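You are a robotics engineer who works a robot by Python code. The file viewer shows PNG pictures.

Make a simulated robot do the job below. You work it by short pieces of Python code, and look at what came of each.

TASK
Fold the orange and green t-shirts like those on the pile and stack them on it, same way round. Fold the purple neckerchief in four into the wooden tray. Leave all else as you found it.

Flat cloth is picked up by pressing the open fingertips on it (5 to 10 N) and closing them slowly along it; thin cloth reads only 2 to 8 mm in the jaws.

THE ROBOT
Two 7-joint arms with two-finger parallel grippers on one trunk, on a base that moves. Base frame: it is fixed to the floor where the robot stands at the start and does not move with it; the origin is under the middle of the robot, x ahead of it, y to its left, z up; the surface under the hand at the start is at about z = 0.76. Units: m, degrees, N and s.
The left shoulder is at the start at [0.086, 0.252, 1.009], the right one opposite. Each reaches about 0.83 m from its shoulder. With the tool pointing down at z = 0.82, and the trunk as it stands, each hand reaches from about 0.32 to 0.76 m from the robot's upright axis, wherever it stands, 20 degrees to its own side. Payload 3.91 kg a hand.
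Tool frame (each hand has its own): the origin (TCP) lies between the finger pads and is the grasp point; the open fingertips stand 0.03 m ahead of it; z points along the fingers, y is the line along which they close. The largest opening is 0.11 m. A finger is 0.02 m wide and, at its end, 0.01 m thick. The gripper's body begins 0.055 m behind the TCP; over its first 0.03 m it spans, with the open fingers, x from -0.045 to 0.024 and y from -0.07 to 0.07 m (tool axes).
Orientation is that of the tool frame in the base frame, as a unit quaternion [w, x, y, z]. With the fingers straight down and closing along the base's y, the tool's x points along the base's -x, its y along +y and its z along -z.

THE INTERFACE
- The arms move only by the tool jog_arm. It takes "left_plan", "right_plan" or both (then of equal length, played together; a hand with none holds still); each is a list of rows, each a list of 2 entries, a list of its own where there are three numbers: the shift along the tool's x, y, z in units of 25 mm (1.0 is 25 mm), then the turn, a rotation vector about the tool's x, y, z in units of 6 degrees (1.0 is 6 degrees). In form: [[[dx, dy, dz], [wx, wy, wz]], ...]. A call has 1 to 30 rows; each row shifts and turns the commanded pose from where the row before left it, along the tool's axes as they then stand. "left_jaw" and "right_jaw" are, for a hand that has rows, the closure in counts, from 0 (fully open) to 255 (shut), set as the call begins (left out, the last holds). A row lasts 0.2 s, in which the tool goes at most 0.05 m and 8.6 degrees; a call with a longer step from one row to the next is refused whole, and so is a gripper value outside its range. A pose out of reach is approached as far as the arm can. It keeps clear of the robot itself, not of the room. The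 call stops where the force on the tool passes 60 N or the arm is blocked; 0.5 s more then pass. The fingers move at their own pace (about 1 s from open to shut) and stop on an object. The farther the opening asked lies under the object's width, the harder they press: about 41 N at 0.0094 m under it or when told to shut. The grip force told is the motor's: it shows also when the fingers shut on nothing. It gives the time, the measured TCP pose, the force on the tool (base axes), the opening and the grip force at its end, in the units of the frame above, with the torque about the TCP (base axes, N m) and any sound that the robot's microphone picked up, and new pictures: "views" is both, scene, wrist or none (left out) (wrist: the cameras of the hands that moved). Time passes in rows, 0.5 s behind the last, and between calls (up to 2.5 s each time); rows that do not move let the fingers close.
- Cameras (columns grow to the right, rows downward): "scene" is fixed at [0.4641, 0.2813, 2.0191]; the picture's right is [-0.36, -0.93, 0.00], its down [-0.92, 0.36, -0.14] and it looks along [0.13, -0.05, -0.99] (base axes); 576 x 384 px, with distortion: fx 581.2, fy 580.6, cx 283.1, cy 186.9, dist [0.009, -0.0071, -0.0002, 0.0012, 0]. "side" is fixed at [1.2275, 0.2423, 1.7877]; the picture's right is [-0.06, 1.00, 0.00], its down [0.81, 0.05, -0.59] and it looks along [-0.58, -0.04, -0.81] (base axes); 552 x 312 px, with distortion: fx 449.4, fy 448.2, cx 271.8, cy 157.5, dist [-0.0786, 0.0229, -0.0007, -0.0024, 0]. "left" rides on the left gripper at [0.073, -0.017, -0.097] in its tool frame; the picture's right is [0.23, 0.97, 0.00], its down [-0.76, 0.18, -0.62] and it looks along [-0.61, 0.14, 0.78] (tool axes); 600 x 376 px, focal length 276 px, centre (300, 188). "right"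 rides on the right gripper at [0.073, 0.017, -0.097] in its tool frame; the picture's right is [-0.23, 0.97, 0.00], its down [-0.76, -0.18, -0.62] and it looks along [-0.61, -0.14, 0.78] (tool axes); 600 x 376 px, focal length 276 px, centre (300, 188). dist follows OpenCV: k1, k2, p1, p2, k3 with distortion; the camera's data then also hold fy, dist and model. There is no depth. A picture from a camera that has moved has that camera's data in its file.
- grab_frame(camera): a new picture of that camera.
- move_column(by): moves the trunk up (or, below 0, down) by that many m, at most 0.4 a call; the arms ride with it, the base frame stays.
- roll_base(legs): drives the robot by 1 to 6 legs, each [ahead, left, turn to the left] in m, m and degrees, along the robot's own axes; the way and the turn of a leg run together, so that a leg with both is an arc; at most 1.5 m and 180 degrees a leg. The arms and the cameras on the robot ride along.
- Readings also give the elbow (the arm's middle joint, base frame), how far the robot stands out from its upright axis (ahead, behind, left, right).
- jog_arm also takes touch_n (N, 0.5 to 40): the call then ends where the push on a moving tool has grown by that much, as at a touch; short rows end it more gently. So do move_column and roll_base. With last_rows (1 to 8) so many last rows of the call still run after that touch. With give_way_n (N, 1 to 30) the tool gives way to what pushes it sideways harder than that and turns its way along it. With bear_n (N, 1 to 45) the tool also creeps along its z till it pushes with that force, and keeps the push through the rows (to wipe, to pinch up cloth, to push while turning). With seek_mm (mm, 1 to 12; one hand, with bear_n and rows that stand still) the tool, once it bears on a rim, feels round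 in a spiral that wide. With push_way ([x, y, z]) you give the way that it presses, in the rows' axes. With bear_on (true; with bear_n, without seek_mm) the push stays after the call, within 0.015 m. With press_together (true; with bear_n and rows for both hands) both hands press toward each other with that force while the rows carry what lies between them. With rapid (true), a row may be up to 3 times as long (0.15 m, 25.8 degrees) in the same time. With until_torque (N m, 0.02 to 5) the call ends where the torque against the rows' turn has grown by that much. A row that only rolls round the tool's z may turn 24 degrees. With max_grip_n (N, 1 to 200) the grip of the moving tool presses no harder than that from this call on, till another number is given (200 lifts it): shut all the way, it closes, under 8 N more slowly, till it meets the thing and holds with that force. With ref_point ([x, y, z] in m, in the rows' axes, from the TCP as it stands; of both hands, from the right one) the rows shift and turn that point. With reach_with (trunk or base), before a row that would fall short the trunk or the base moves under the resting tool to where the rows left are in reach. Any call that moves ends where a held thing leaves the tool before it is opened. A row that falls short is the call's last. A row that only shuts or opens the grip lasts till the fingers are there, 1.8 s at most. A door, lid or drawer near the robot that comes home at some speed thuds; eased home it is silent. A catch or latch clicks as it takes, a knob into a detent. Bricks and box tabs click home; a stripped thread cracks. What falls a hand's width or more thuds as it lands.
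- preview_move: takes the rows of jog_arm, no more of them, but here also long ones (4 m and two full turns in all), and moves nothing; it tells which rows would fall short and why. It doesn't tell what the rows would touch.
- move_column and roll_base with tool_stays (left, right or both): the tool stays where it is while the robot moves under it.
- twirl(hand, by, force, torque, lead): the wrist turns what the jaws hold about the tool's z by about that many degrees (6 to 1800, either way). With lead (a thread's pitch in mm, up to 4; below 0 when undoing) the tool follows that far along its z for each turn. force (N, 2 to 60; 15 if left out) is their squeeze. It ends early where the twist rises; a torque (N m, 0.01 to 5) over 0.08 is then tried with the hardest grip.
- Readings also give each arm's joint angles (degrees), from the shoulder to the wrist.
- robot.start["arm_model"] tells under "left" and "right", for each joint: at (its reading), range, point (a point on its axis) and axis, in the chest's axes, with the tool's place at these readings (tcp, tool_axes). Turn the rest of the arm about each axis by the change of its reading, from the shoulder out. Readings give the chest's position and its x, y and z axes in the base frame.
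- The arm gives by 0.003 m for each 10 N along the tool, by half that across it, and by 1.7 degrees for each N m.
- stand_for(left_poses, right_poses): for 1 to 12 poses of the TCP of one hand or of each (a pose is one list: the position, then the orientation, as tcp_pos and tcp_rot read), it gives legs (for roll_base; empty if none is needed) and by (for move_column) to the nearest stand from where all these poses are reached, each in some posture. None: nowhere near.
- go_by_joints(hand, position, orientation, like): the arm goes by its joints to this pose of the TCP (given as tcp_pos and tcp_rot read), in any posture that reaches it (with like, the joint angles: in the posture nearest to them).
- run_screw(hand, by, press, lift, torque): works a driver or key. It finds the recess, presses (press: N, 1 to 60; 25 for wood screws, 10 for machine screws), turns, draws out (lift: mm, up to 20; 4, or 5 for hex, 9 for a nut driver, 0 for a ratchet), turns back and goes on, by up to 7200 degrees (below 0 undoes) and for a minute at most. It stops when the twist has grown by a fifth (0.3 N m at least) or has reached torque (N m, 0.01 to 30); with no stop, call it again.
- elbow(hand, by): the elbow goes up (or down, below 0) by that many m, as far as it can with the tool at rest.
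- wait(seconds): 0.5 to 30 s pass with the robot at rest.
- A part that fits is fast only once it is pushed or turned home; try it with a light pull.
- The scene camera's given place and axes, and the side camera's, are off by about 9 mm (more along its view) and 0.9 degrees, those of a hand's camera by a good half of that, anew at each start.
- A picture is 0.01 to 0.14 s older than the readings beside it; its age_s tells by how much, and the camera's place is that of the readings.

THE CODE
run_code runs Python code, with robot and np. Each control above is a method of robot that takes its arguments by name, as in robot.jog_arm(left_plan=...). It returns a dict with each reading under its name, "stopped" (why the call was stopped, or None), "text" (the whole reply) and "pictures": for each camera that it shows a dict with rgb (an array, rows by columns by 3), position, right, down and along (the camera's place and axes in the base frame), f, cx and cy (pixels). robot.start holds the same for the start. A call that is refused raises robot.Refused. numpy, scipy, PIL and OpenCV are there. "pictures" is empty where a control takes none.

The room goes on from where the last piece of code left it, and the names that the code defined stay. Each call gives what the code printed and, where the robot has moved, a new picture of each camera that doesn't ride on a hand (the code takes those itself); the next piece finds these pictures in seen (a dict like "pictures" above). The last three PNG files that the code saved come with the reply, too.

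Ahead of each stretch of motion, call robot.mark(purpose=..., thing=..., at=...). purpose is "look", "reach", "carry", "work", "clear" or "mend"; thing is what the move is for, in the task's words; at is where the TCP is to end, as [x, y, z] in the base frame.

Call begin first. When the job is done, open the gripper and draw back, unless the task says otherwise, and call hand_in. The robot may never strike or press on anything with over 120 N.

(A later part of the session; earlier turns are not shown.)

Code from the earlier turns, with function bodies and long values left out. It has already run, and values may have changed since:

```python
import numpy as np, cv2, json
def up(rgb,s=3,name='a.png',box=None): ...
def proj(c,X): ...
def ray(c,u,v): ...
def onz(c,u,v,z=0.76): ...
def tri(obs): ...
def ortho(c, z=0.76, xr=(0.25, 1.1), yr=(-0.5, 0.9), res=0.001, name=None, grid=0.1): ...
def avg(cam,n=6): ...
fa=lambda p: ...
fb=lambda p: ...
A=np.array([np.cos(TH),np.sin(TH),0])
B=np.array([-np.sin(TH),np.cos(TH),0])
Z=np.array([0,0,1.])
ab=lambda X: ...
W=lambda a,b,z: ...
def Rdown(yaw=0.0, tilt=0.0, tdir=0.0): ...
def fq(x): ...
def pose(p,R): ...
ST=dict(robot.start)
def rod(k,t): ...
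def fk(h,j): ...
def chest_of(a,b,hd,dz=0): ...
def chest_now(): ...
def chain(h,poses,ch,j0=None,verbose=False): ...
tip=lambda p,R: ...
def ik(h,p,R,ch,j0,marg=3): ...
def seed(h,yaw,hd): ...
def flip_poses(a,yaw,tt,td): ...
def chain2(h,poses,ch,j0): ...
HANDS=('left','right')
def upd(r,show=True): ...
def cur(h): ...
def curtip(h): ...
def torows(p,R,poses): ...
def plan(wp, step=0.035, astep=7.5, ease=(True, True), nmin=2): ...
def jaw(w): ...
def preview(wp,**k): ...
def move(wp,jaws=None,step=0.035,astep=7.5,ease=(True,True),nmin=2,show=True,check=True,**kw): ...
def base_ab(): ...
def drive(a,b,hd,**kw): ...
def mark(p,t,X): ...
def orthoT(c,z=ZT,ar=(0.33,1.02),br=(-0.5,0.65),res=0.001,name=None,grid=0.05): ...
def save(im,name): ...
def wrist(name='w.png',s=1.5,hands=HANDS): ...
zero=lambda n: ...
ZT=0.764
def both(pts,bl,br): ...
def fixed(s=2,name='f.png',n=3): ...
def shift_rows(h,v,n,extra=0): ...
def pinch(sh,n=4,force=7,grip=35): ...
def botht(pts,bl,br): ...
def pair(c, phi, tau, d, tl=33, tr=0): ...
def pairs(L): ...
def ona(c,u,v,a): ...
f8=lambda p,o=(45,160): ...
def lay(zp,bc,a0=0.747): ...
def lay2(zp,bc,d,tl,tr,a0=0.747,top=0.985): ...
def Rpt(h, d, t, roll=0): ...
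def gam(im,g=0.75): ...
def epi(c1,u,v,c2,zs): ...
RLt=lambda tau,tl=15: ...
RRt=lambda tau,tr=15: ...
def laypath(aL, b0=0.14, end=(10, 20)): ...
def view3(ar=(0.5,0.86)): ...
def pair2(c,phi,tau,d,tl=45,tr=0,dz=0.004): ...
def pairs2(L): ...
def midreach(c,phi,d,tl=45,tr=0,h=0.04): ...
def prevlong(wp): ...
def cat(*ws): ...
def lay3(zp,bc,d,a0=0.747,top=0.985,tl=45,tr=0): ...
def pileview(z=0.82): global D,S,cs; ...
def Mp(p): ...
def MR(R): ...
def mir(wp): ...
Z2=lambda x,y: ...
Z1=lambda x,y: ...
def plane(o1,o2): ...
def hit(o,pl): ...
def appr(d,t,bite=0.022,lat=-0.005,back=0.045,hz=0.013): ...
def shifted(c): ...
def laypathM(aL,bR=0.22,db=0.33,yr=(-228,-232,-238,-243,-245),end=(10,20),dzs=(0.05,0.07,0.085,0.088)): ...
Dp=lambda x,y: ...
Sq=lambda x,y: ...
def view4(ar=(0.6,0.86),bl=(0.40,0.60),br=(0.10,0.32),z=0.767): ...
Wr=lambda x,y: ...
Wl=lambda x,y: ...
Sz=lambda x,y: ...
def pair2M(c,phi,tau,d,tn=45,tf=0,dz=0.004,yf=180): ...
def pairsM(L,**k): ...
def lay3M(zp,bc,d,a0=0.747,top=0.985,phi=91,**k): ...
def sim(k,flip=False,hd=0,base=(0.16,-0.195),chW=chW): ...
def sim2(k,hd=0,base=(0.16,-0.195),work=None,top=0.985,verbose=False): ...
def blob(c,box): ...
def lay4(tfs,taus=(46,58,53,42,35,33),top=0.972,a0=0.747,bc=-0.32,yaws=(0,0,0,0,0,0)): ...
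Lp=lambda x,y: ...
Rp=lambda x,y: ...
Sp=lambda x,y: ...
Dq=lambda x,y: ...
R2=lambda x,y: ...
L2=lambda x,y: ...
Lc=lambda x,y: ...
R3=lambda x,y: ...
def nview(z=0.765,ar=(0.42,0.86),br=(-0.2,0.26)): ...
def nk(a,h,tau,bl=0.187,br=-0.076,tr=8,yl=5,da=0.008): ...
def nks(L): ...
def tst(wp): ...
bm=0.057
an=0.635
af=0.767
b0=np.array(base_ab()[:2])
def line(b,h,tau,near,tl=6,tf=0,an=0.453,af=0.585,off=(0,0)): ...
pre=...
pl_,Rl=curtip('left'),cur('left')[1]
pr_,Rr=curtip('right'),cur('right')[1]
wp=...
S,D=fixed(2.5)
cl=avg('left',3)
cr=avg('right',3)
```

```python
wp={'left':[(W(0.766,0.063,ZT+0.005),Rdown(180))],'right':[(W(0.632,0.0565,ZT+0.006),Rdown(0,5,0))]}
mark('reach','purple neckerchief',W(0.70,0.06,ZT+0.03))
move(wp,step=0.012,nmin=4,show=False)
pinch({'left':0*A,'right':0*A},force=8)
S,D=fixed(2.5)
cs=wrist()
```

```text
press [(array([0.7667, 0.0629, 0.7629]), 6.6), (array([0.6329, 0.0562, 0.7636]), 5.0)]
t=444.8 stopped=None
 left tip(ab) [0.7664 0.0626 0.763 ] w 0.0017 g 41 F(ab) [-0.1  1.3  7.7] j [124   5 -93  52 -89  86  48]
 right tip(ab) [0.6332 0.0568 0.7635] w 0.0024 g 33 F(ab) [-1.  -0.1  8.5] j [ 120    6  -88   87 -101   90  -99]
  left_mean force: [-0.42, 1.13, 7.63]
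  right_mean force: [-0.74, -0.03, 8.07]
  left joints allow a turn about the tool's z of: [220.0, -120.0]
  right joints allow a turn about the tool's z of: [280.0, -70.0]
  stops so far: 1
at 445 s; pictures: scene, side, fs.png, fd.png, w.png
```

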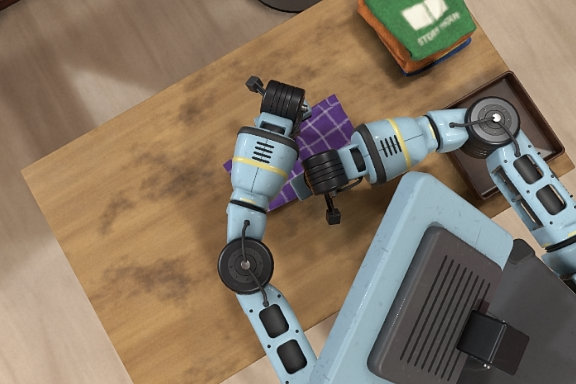

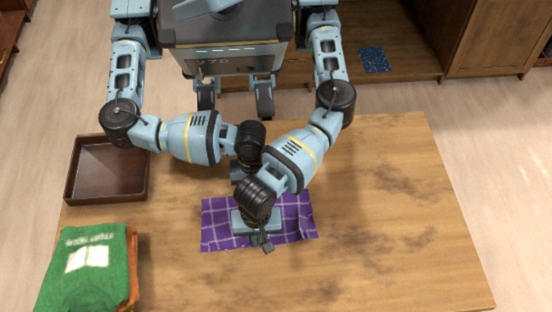

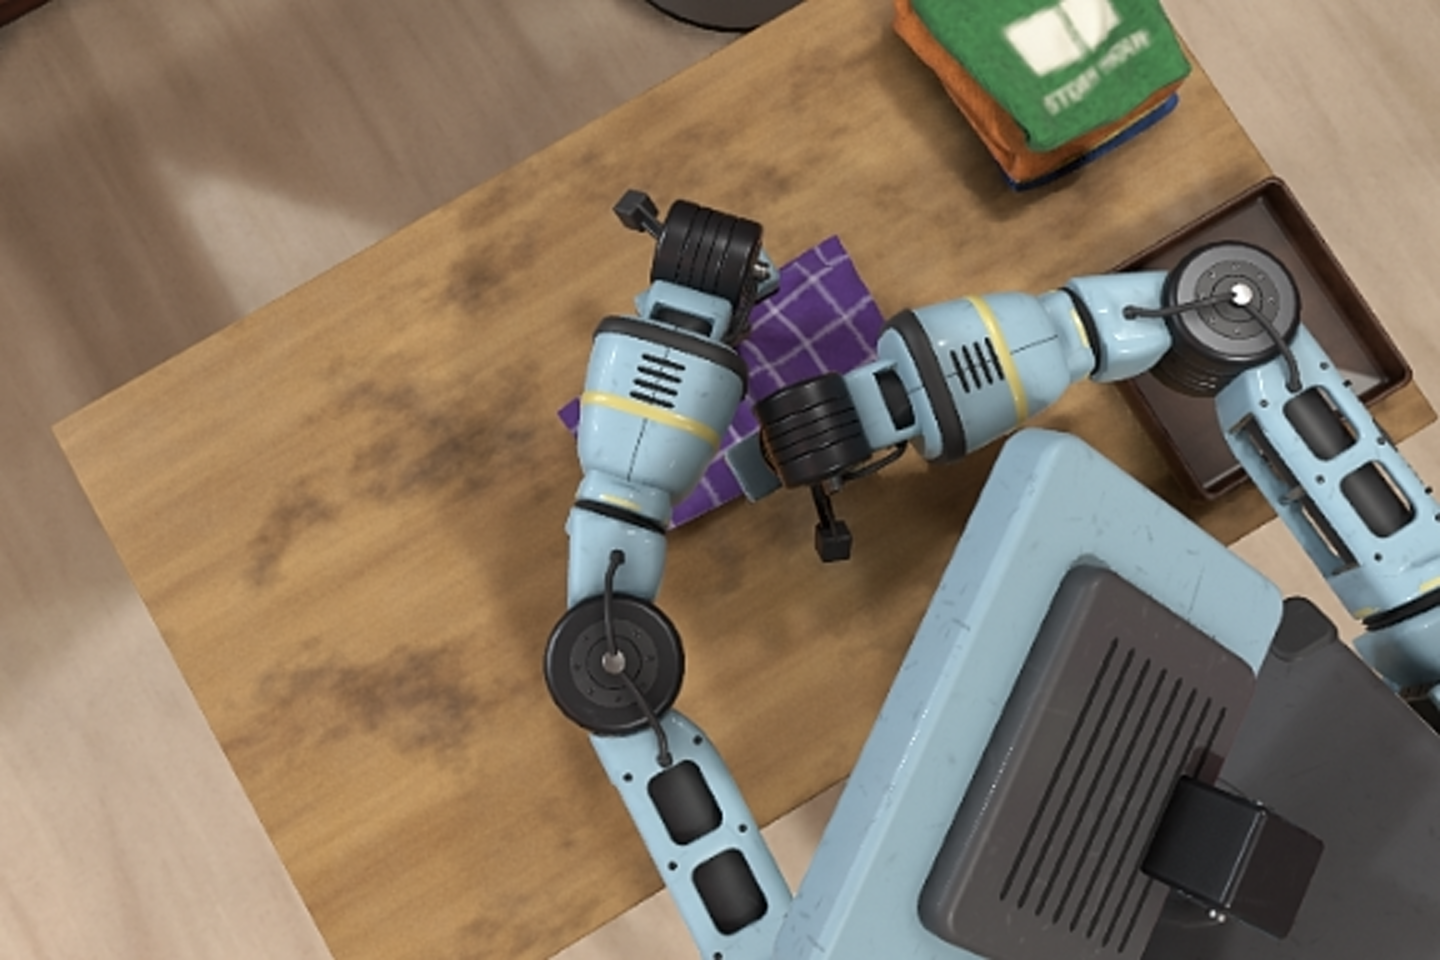

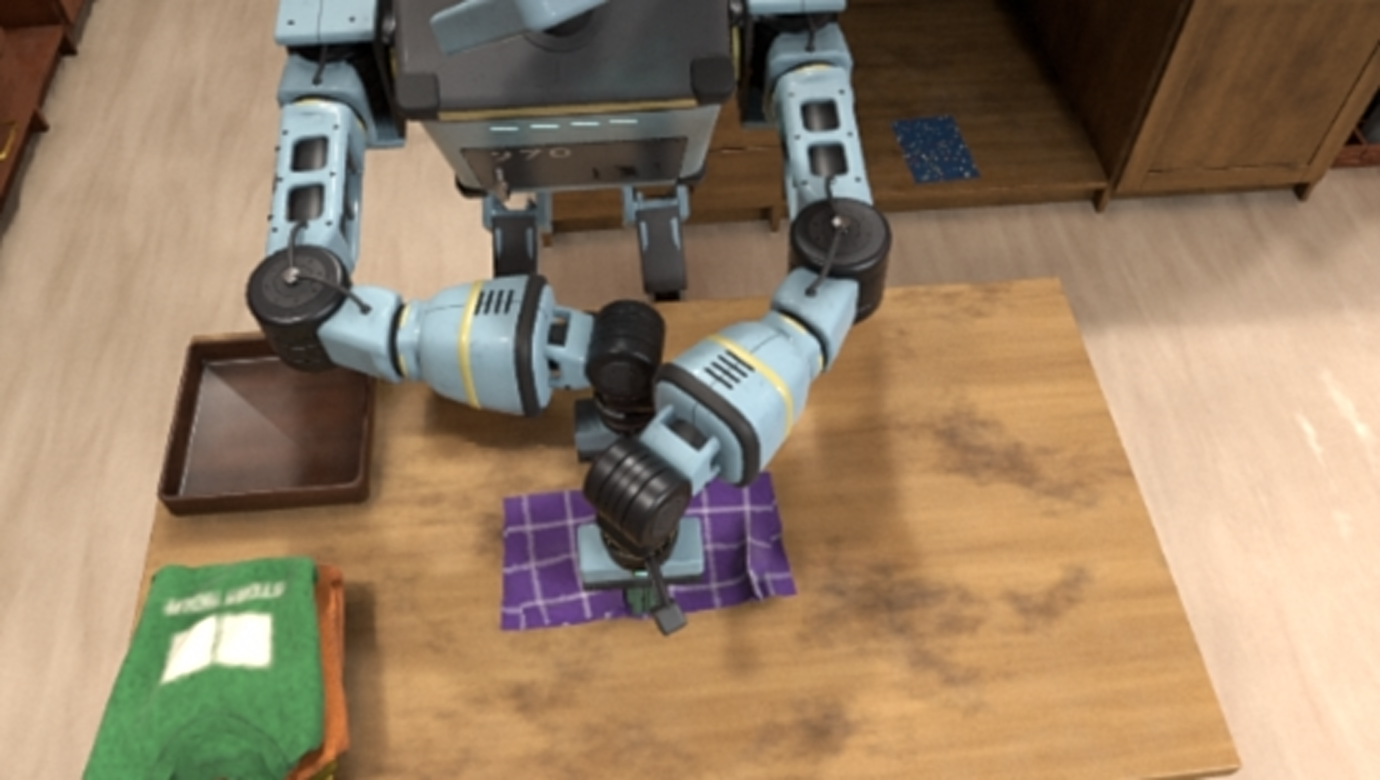

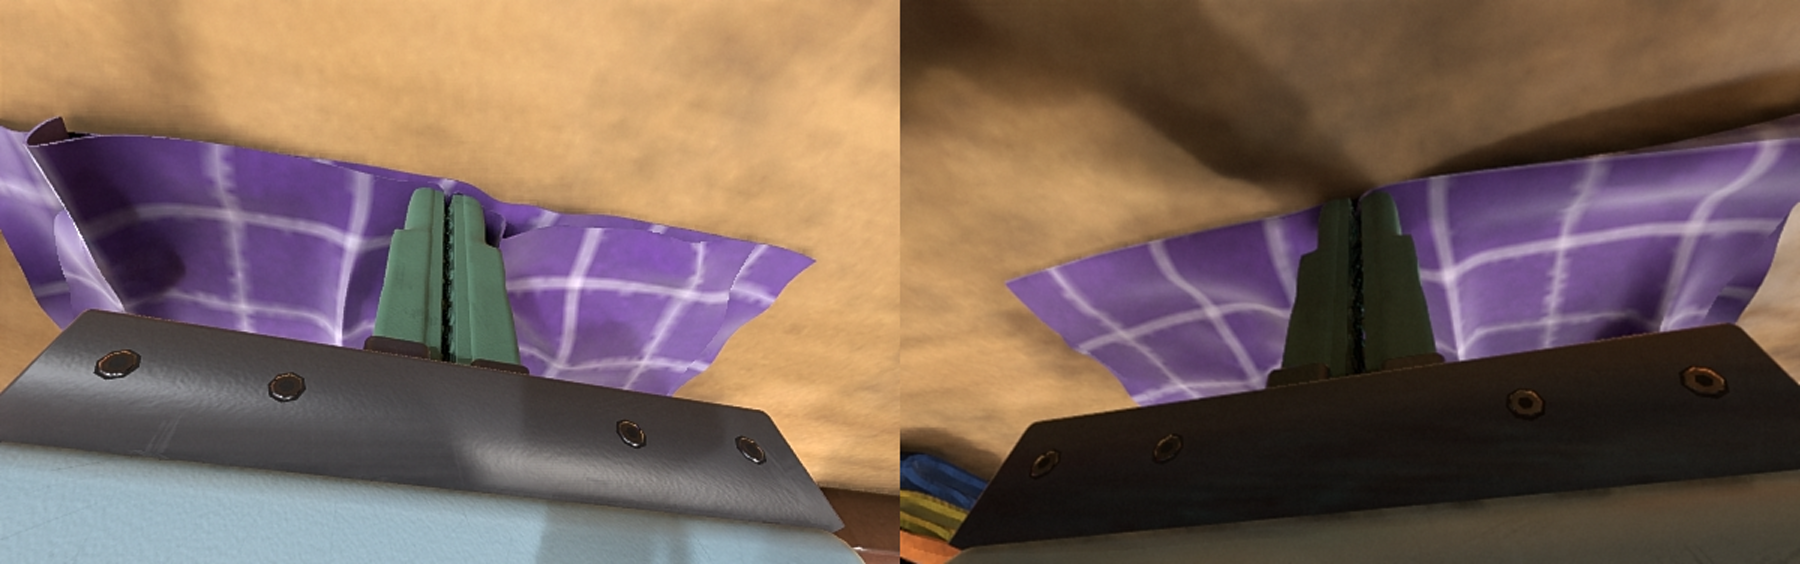

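```python
cl=avg('left',4);cr=avg('right',4)
up(gam(cl['rgb'],0.6),8,'a.png',(200,85,400,215))
up(gam(cr['rgb'],0.5),8,'b.png',(200,95,400,245))
D=avg('side',6)
up(gam(D['rgb'],0.6),12,'c.png',(195,180,325,260))
```

```text
at 445 s; pictures: a.png, b.png, c.png
```

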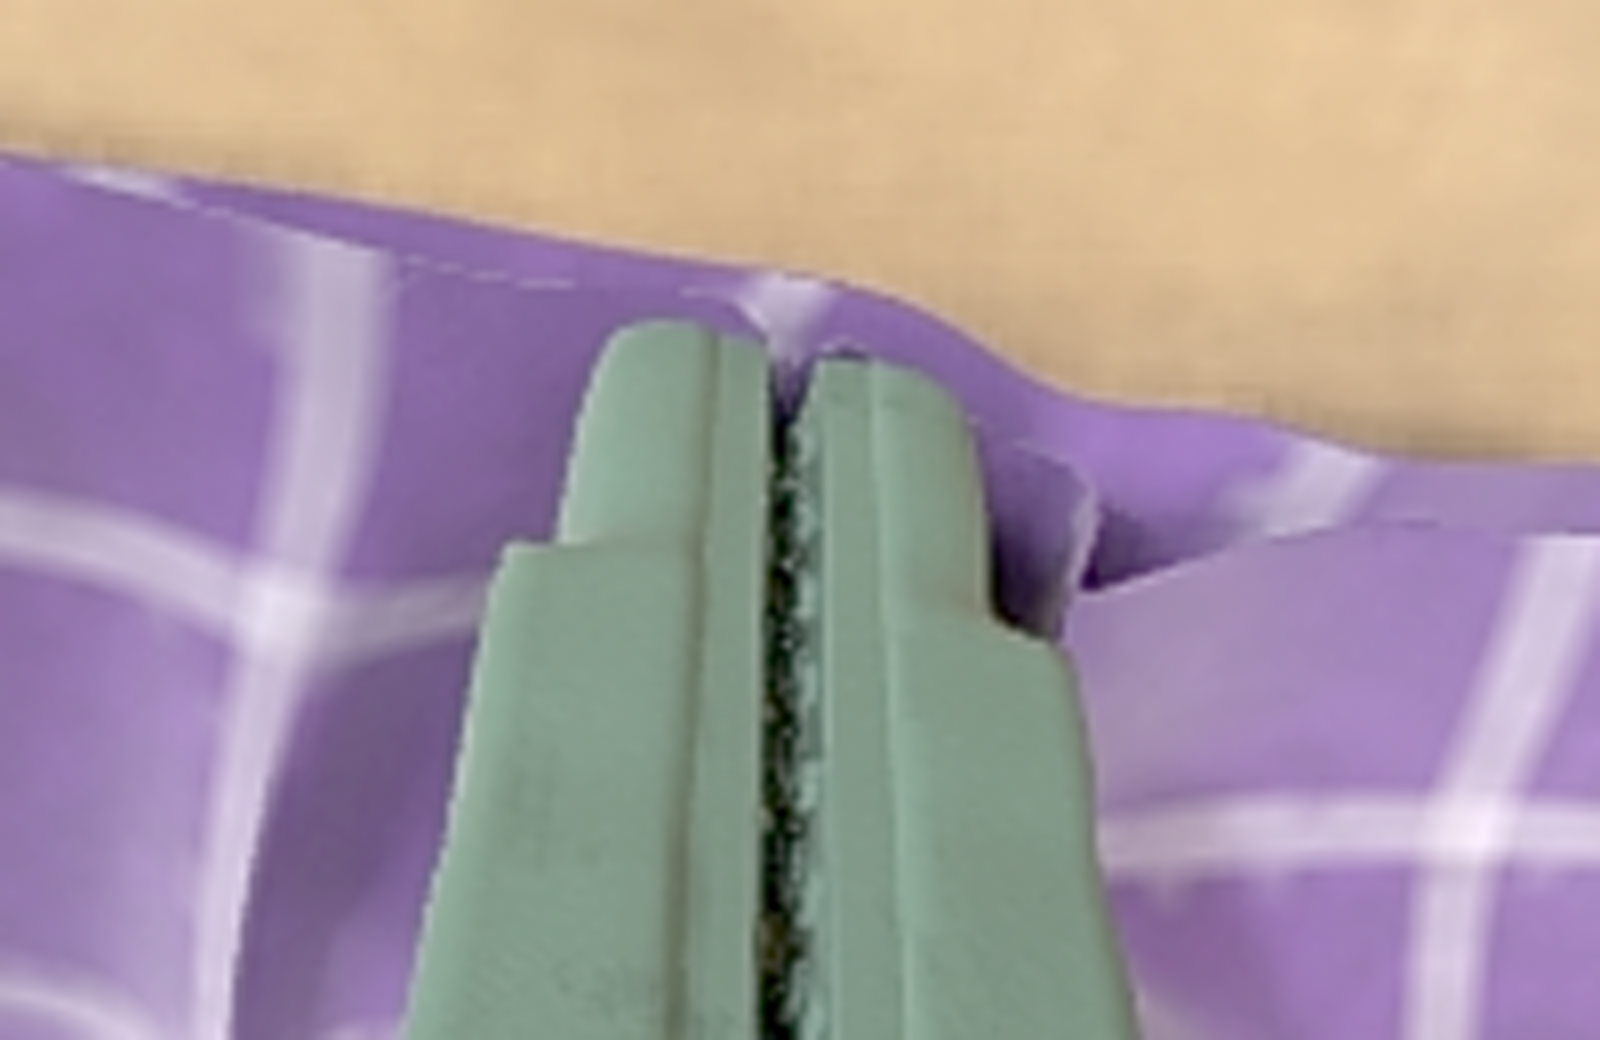

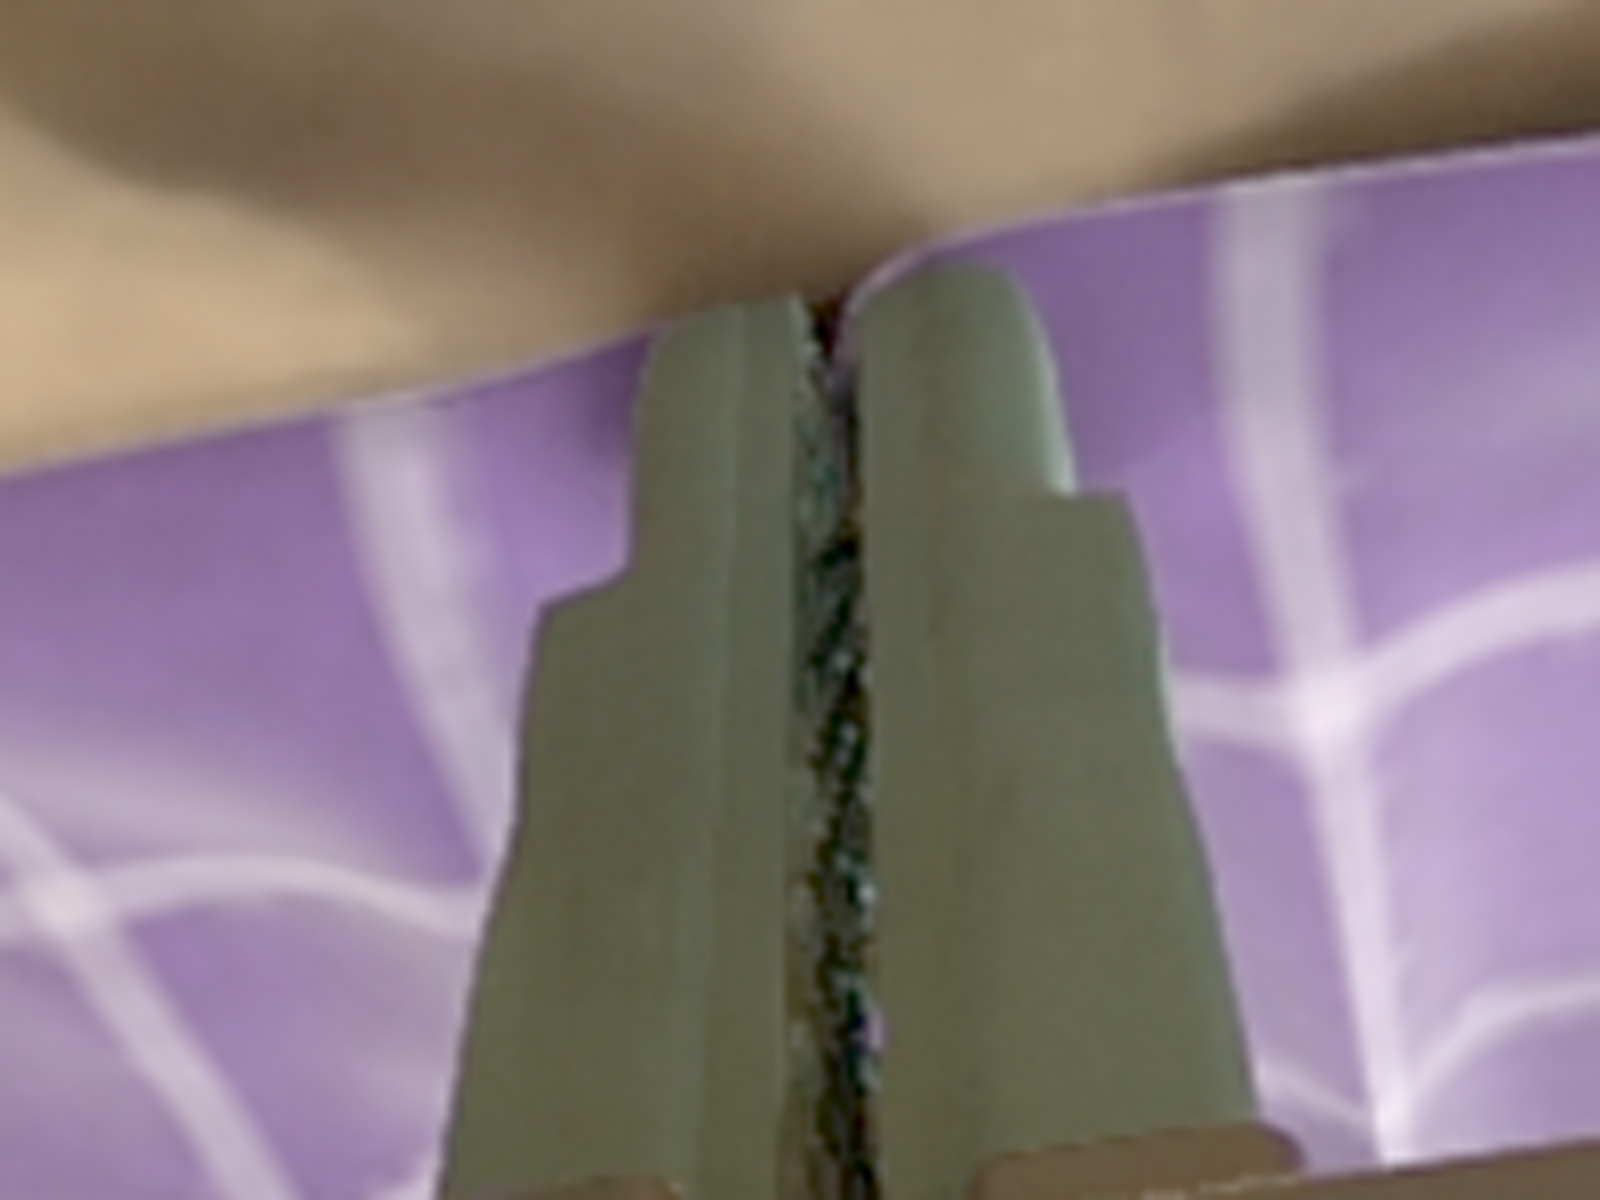

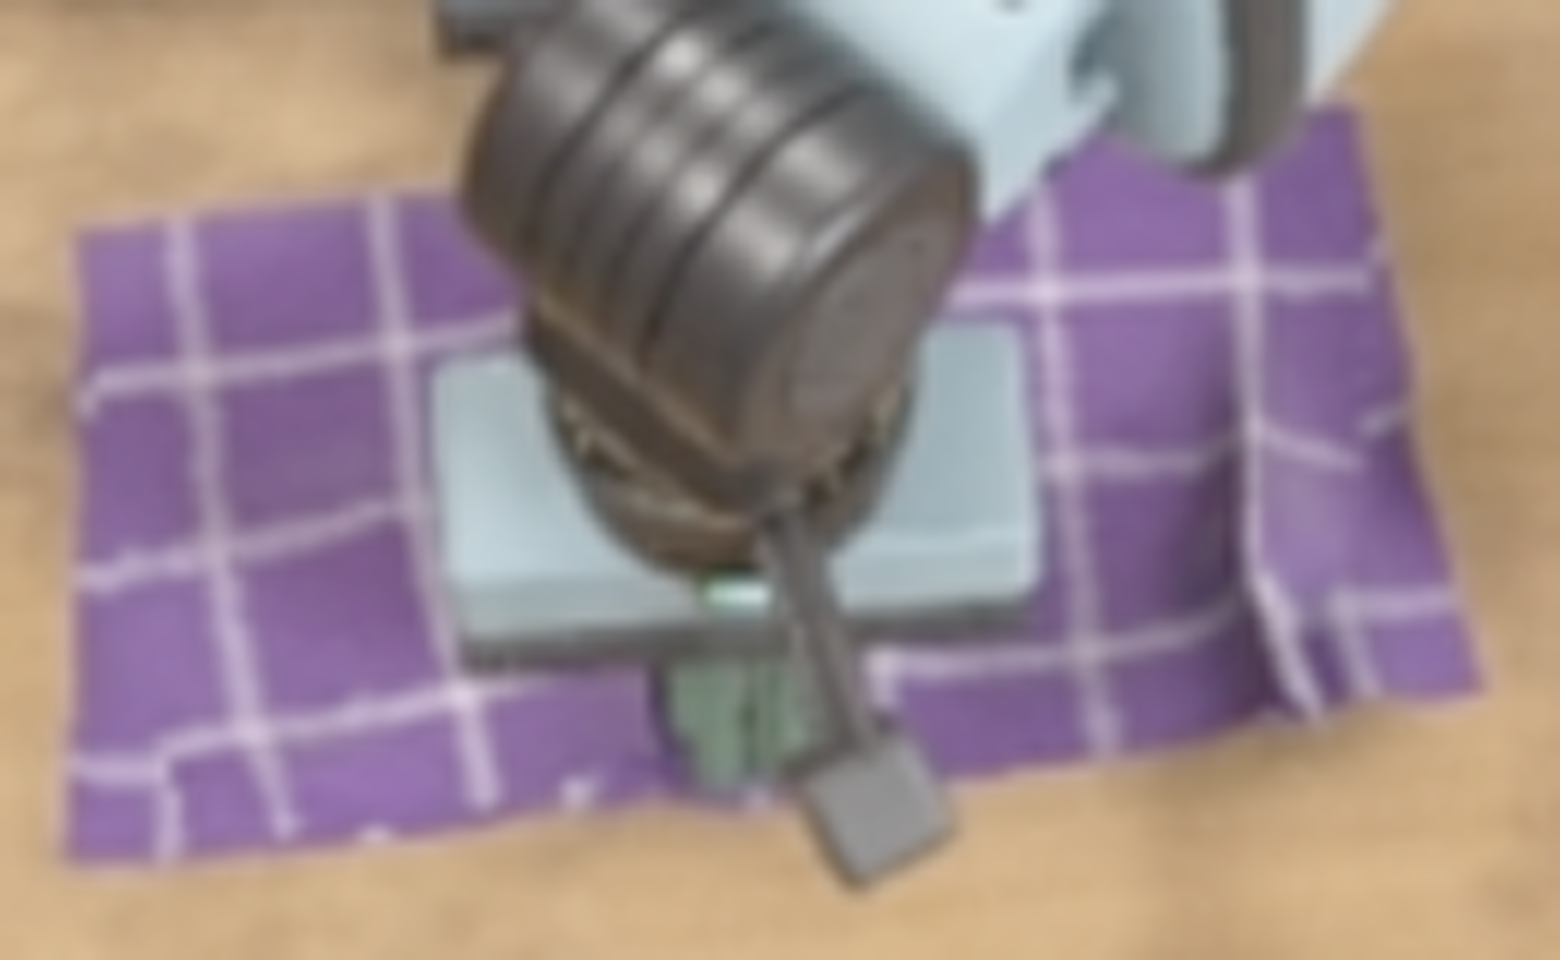

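```python
wp={h:[(curtip(h)+0.035*Z,cur(h)[1])] for h in HANDS}
mark('work','purple neckerchief',W(0.70,0.06,ZT+0.065))
move(wp,step=0.01,nmin=4)
cl=avg('left',3);cr=avg('right',3)
up(np.hstack([gam(cl['rgb'],0.65),gam(cr['rgb'],0.65)]),1.5,'w.png')
D=avg('side',6)
up(gam(D['rgb'],0.6),12,'c.png',(195,175,325,260))
```

```text
t=446.5 stopped=None
 left tip(ab) [0.7663 0.0632 0.7932] w 0.0017 g 41 F(ab) [-0.2  0.5  0.1] j [127   5 -92  53 -88  89  48]
 right tip(ab) [0.6336 0.0558 0.7954] w 0.0024 g 32 F(ab) [0.4 0.  0.2] j [123   6 -86  88 -98  93 -99]
  left joints allow a turn about the tool's z of: [220.0, -120.0]
  right joints allow a turn about the tool's z of: [280.0, -70.0]
  stops so far: 1
at 446 s; pictures: scene, side, w.png, c.png
```

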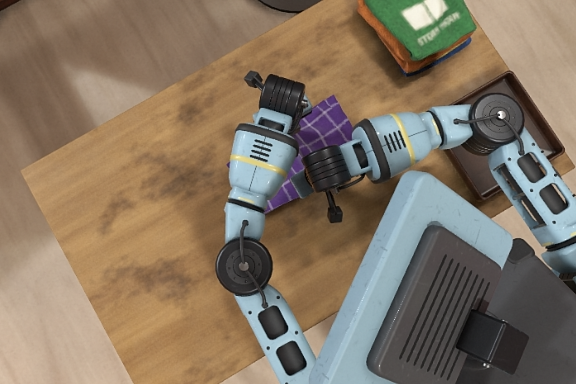

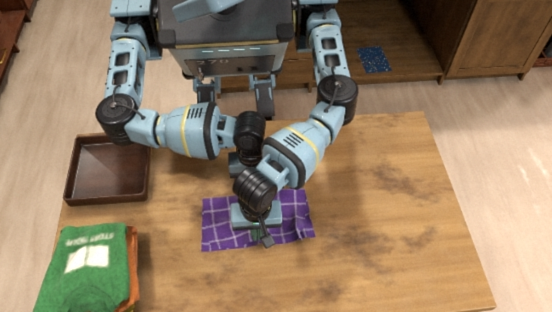

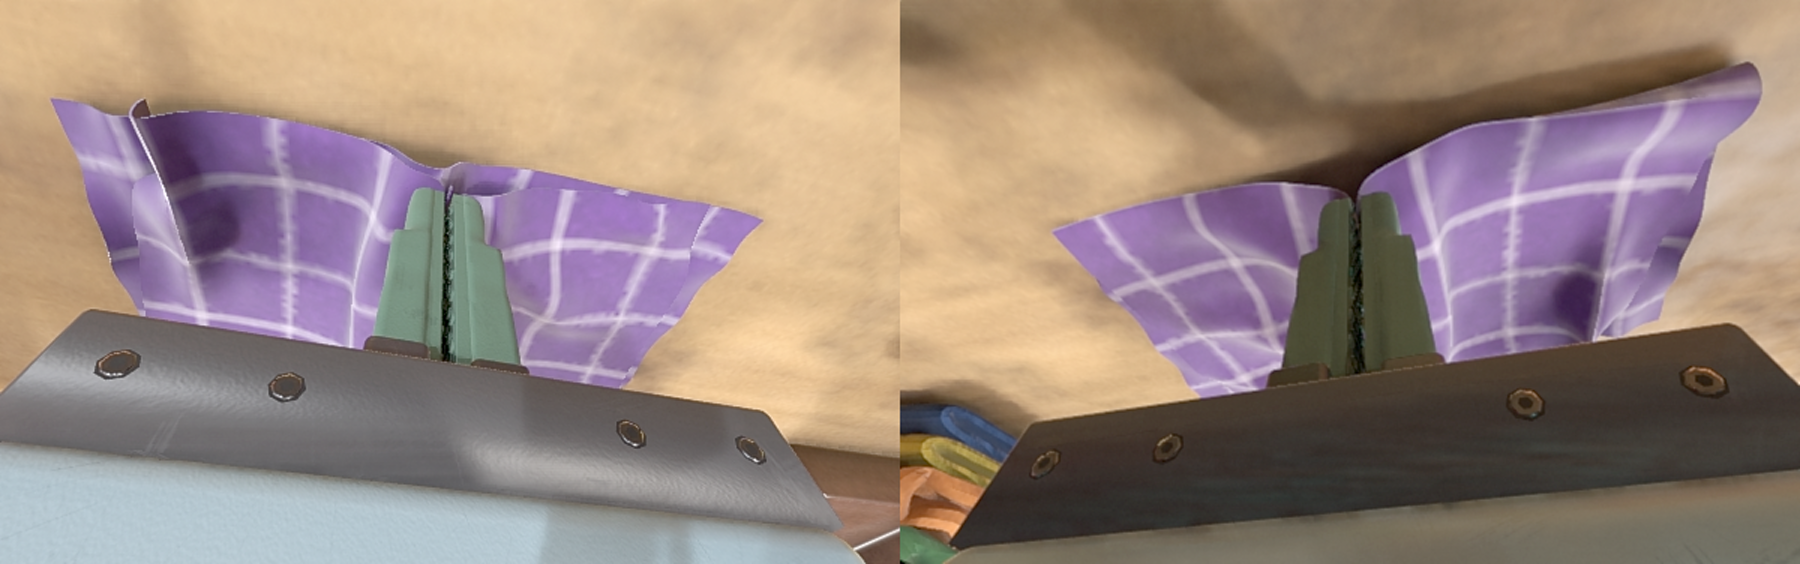

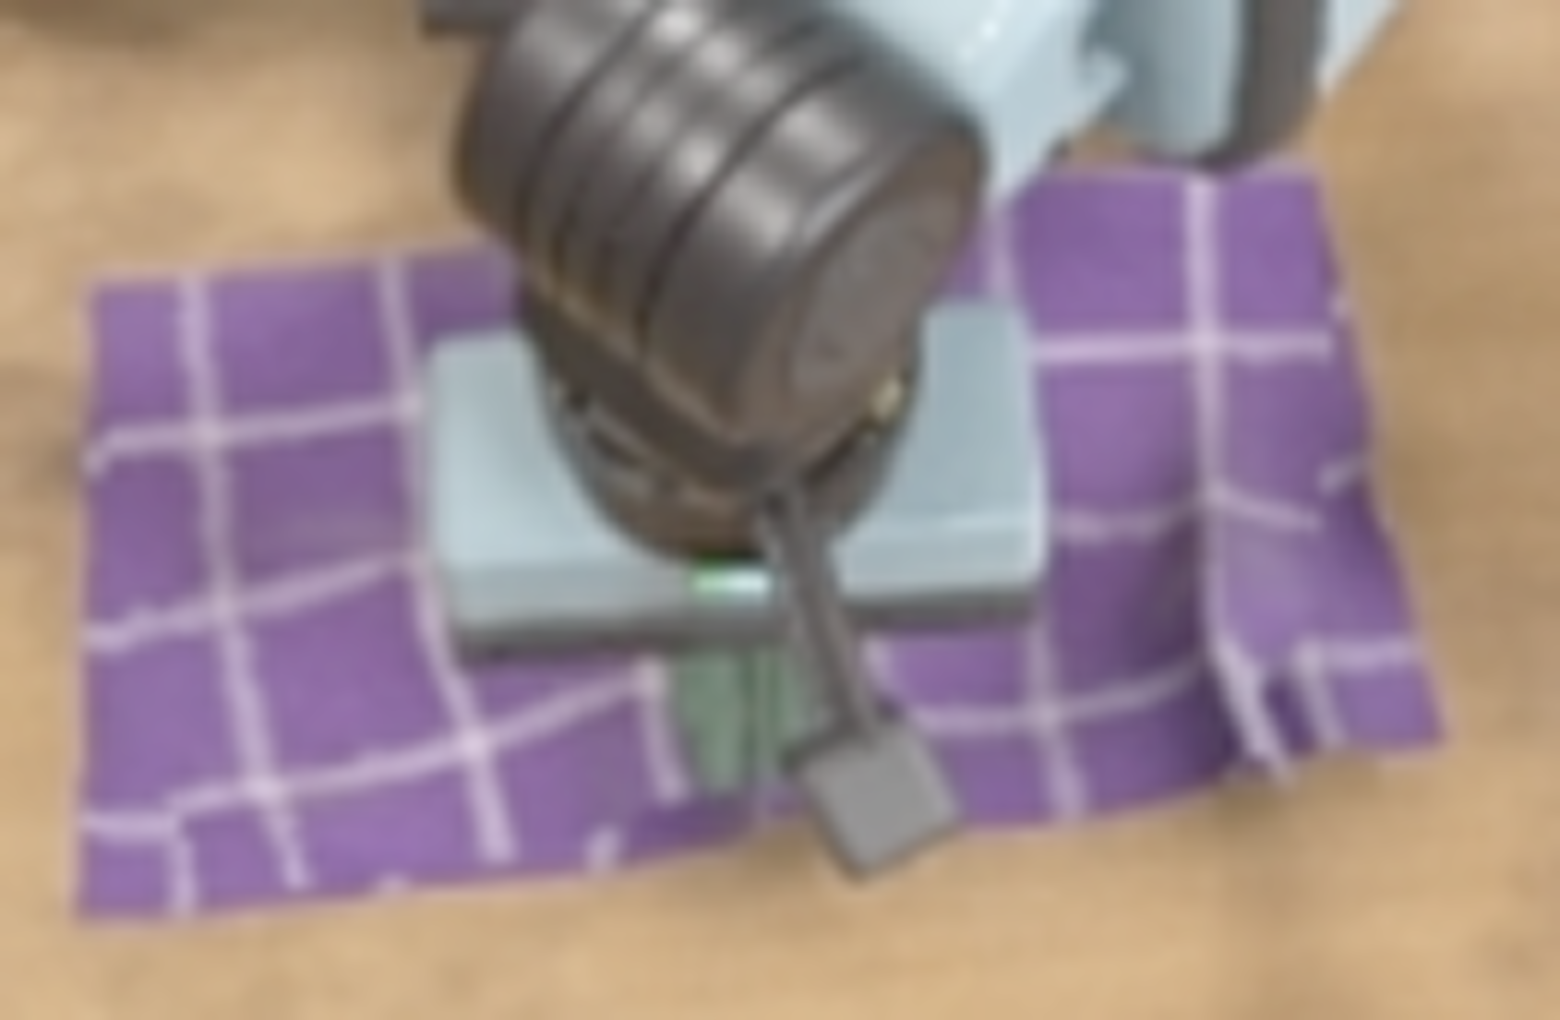

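```python
up(gam(cl['rgb'],0.6),8,'a.png',(200,75,400,205))
print('edge height',ab(tri([(cl,303,108.5),(D,195+755/12,175+830/12)])[0] if isinstance(tri([(cl,303,108.5),(D,195+755/12,175+830/12)]),tuple) else tri([(cl,303,108.5),(D,195+755/12,175+830/12)])))
for z in (0.764,0.775,0.785,0.793): print(z,ab(onz(cl,303,108.5,z)).round(4),ab(onz(D,195+755/12,175+830/12,z)).round(4))
```

```text
edge height [0.76137596 0.05848888 0.72949349]
0.764 [0.7778 0.0636 0.764 ] [0.7747 0.0569 0.764 ]
0.775 [0.7822 0.0647 0.775 ] [0.7798 0.0568 0.775 ]
0.785 [0.7862 0.0658 0.785 ] [0.7844 0.0567 0.785 ]
0.793 [0.7893 0.0666 0.793 ] [0.7881 0.0566 0.793 ]
at 446 s; pictures: a.png
```

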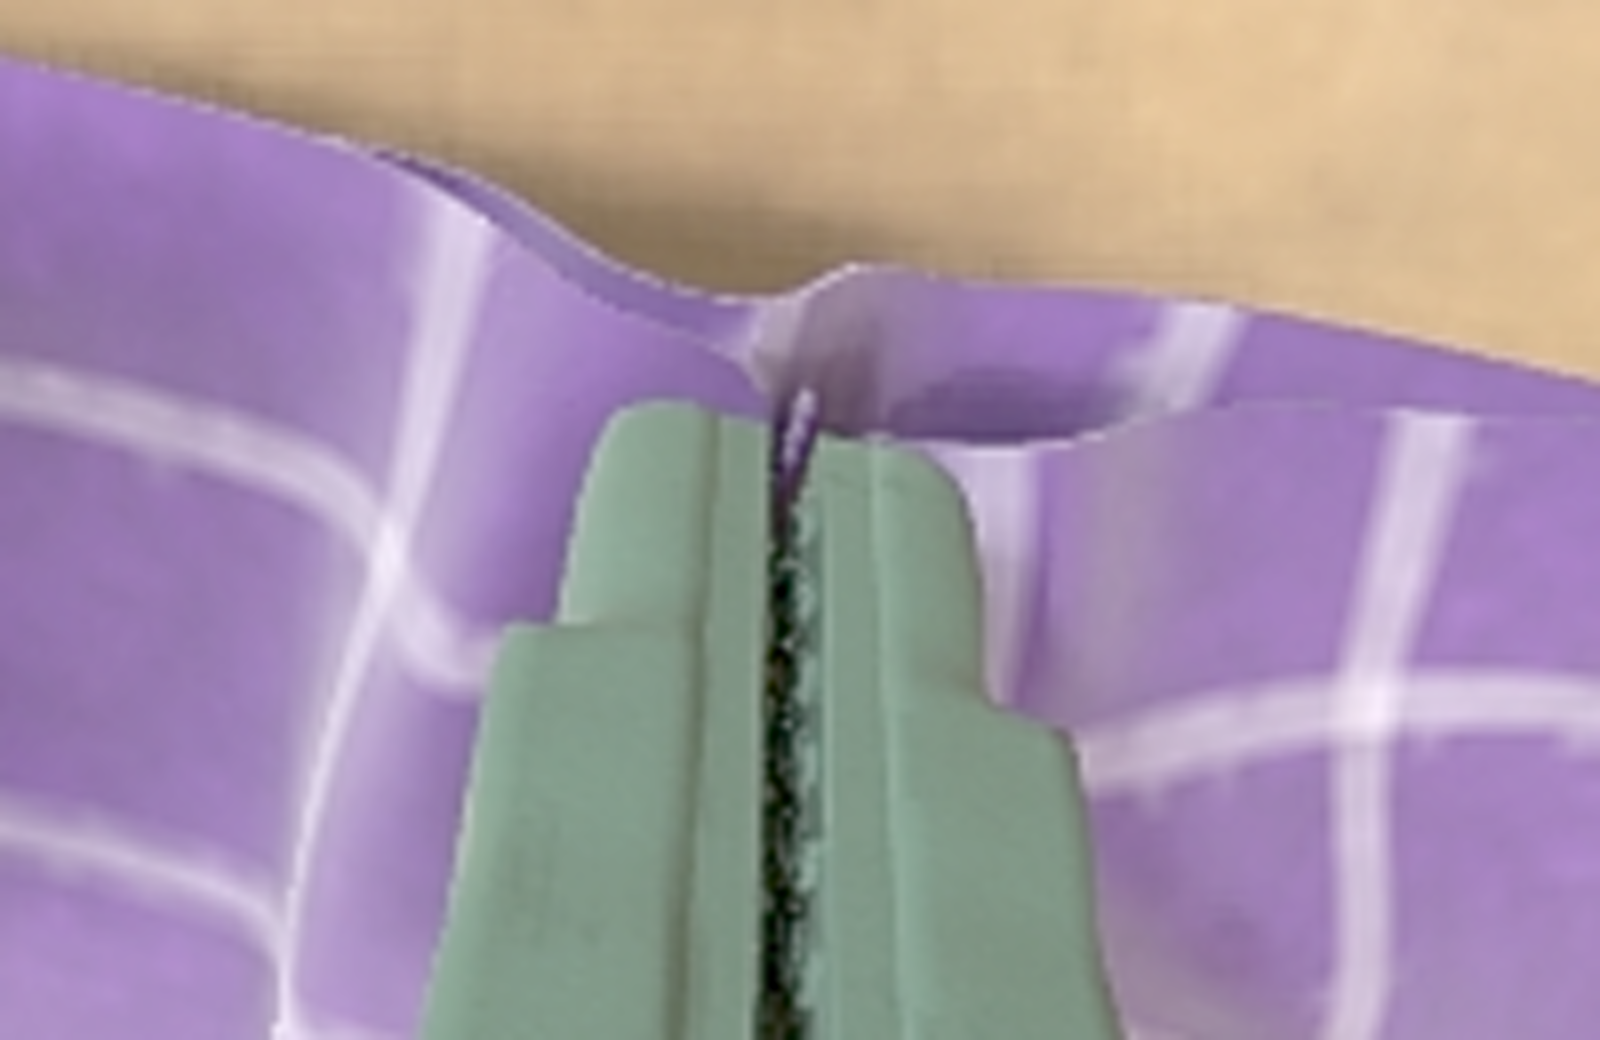

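```python
p=W(0.759,0.062,ZT+0.002)
mark('mend','purple neckerchief',p+0.03*Z)
move({'left':[(p,Rdown(180))]},step=0.01,nmin=4,show=False)
upd(robot.jog_arm(left_plan=zero(2),bear_n=5),False)
print(ab(curtip('left')).round(4),ST['left_contact_force'])
upd(robot.jog_arm(left_plan=zero(4),left_jaw=jaw(0.04),bear_n=5))
cl=avg('left',3);cr=avg('right',3)
up(np.hstack([gam(cl['rgb'],0.65),gam(cr['rgb'],0.65)]),1.5,'w.png')
up(gam(cl['rgb'],0.6),6,'a.png',(170,75,430,235))
D=avg('side',6)
up(gam(D['rgb'],0.6),12,'c.png',(195,175,325,260))
```

```text
[0.7592 0.0617 0.7632] [-0.5, 0.6, 2.2]
t=449.8 stopped=None
 left tip(ab) [0.7591 0.0613 0.7629] w 0.0394 g 0 F(ab) [-0.   0.5  4.7] j [124   6 -93  55 -89  87  49]
 right tip(ab) [0.6334 0.0559 0.7951] w 0.0024 g 33 F(ab) [0.3 0.2 0. ] j [123   6 -86  87 -98  93 -99]
  left_mean force: [-0.1, 0.36, 3.31]
  right_mean force: [0.34, 0.26, 0.25]
  left joints allow a turn about the tool's z of: [220.0, -120.0]
  stops so far: 1
at 450 s; pictures: scene, side, w.png, a.png, c.png
```

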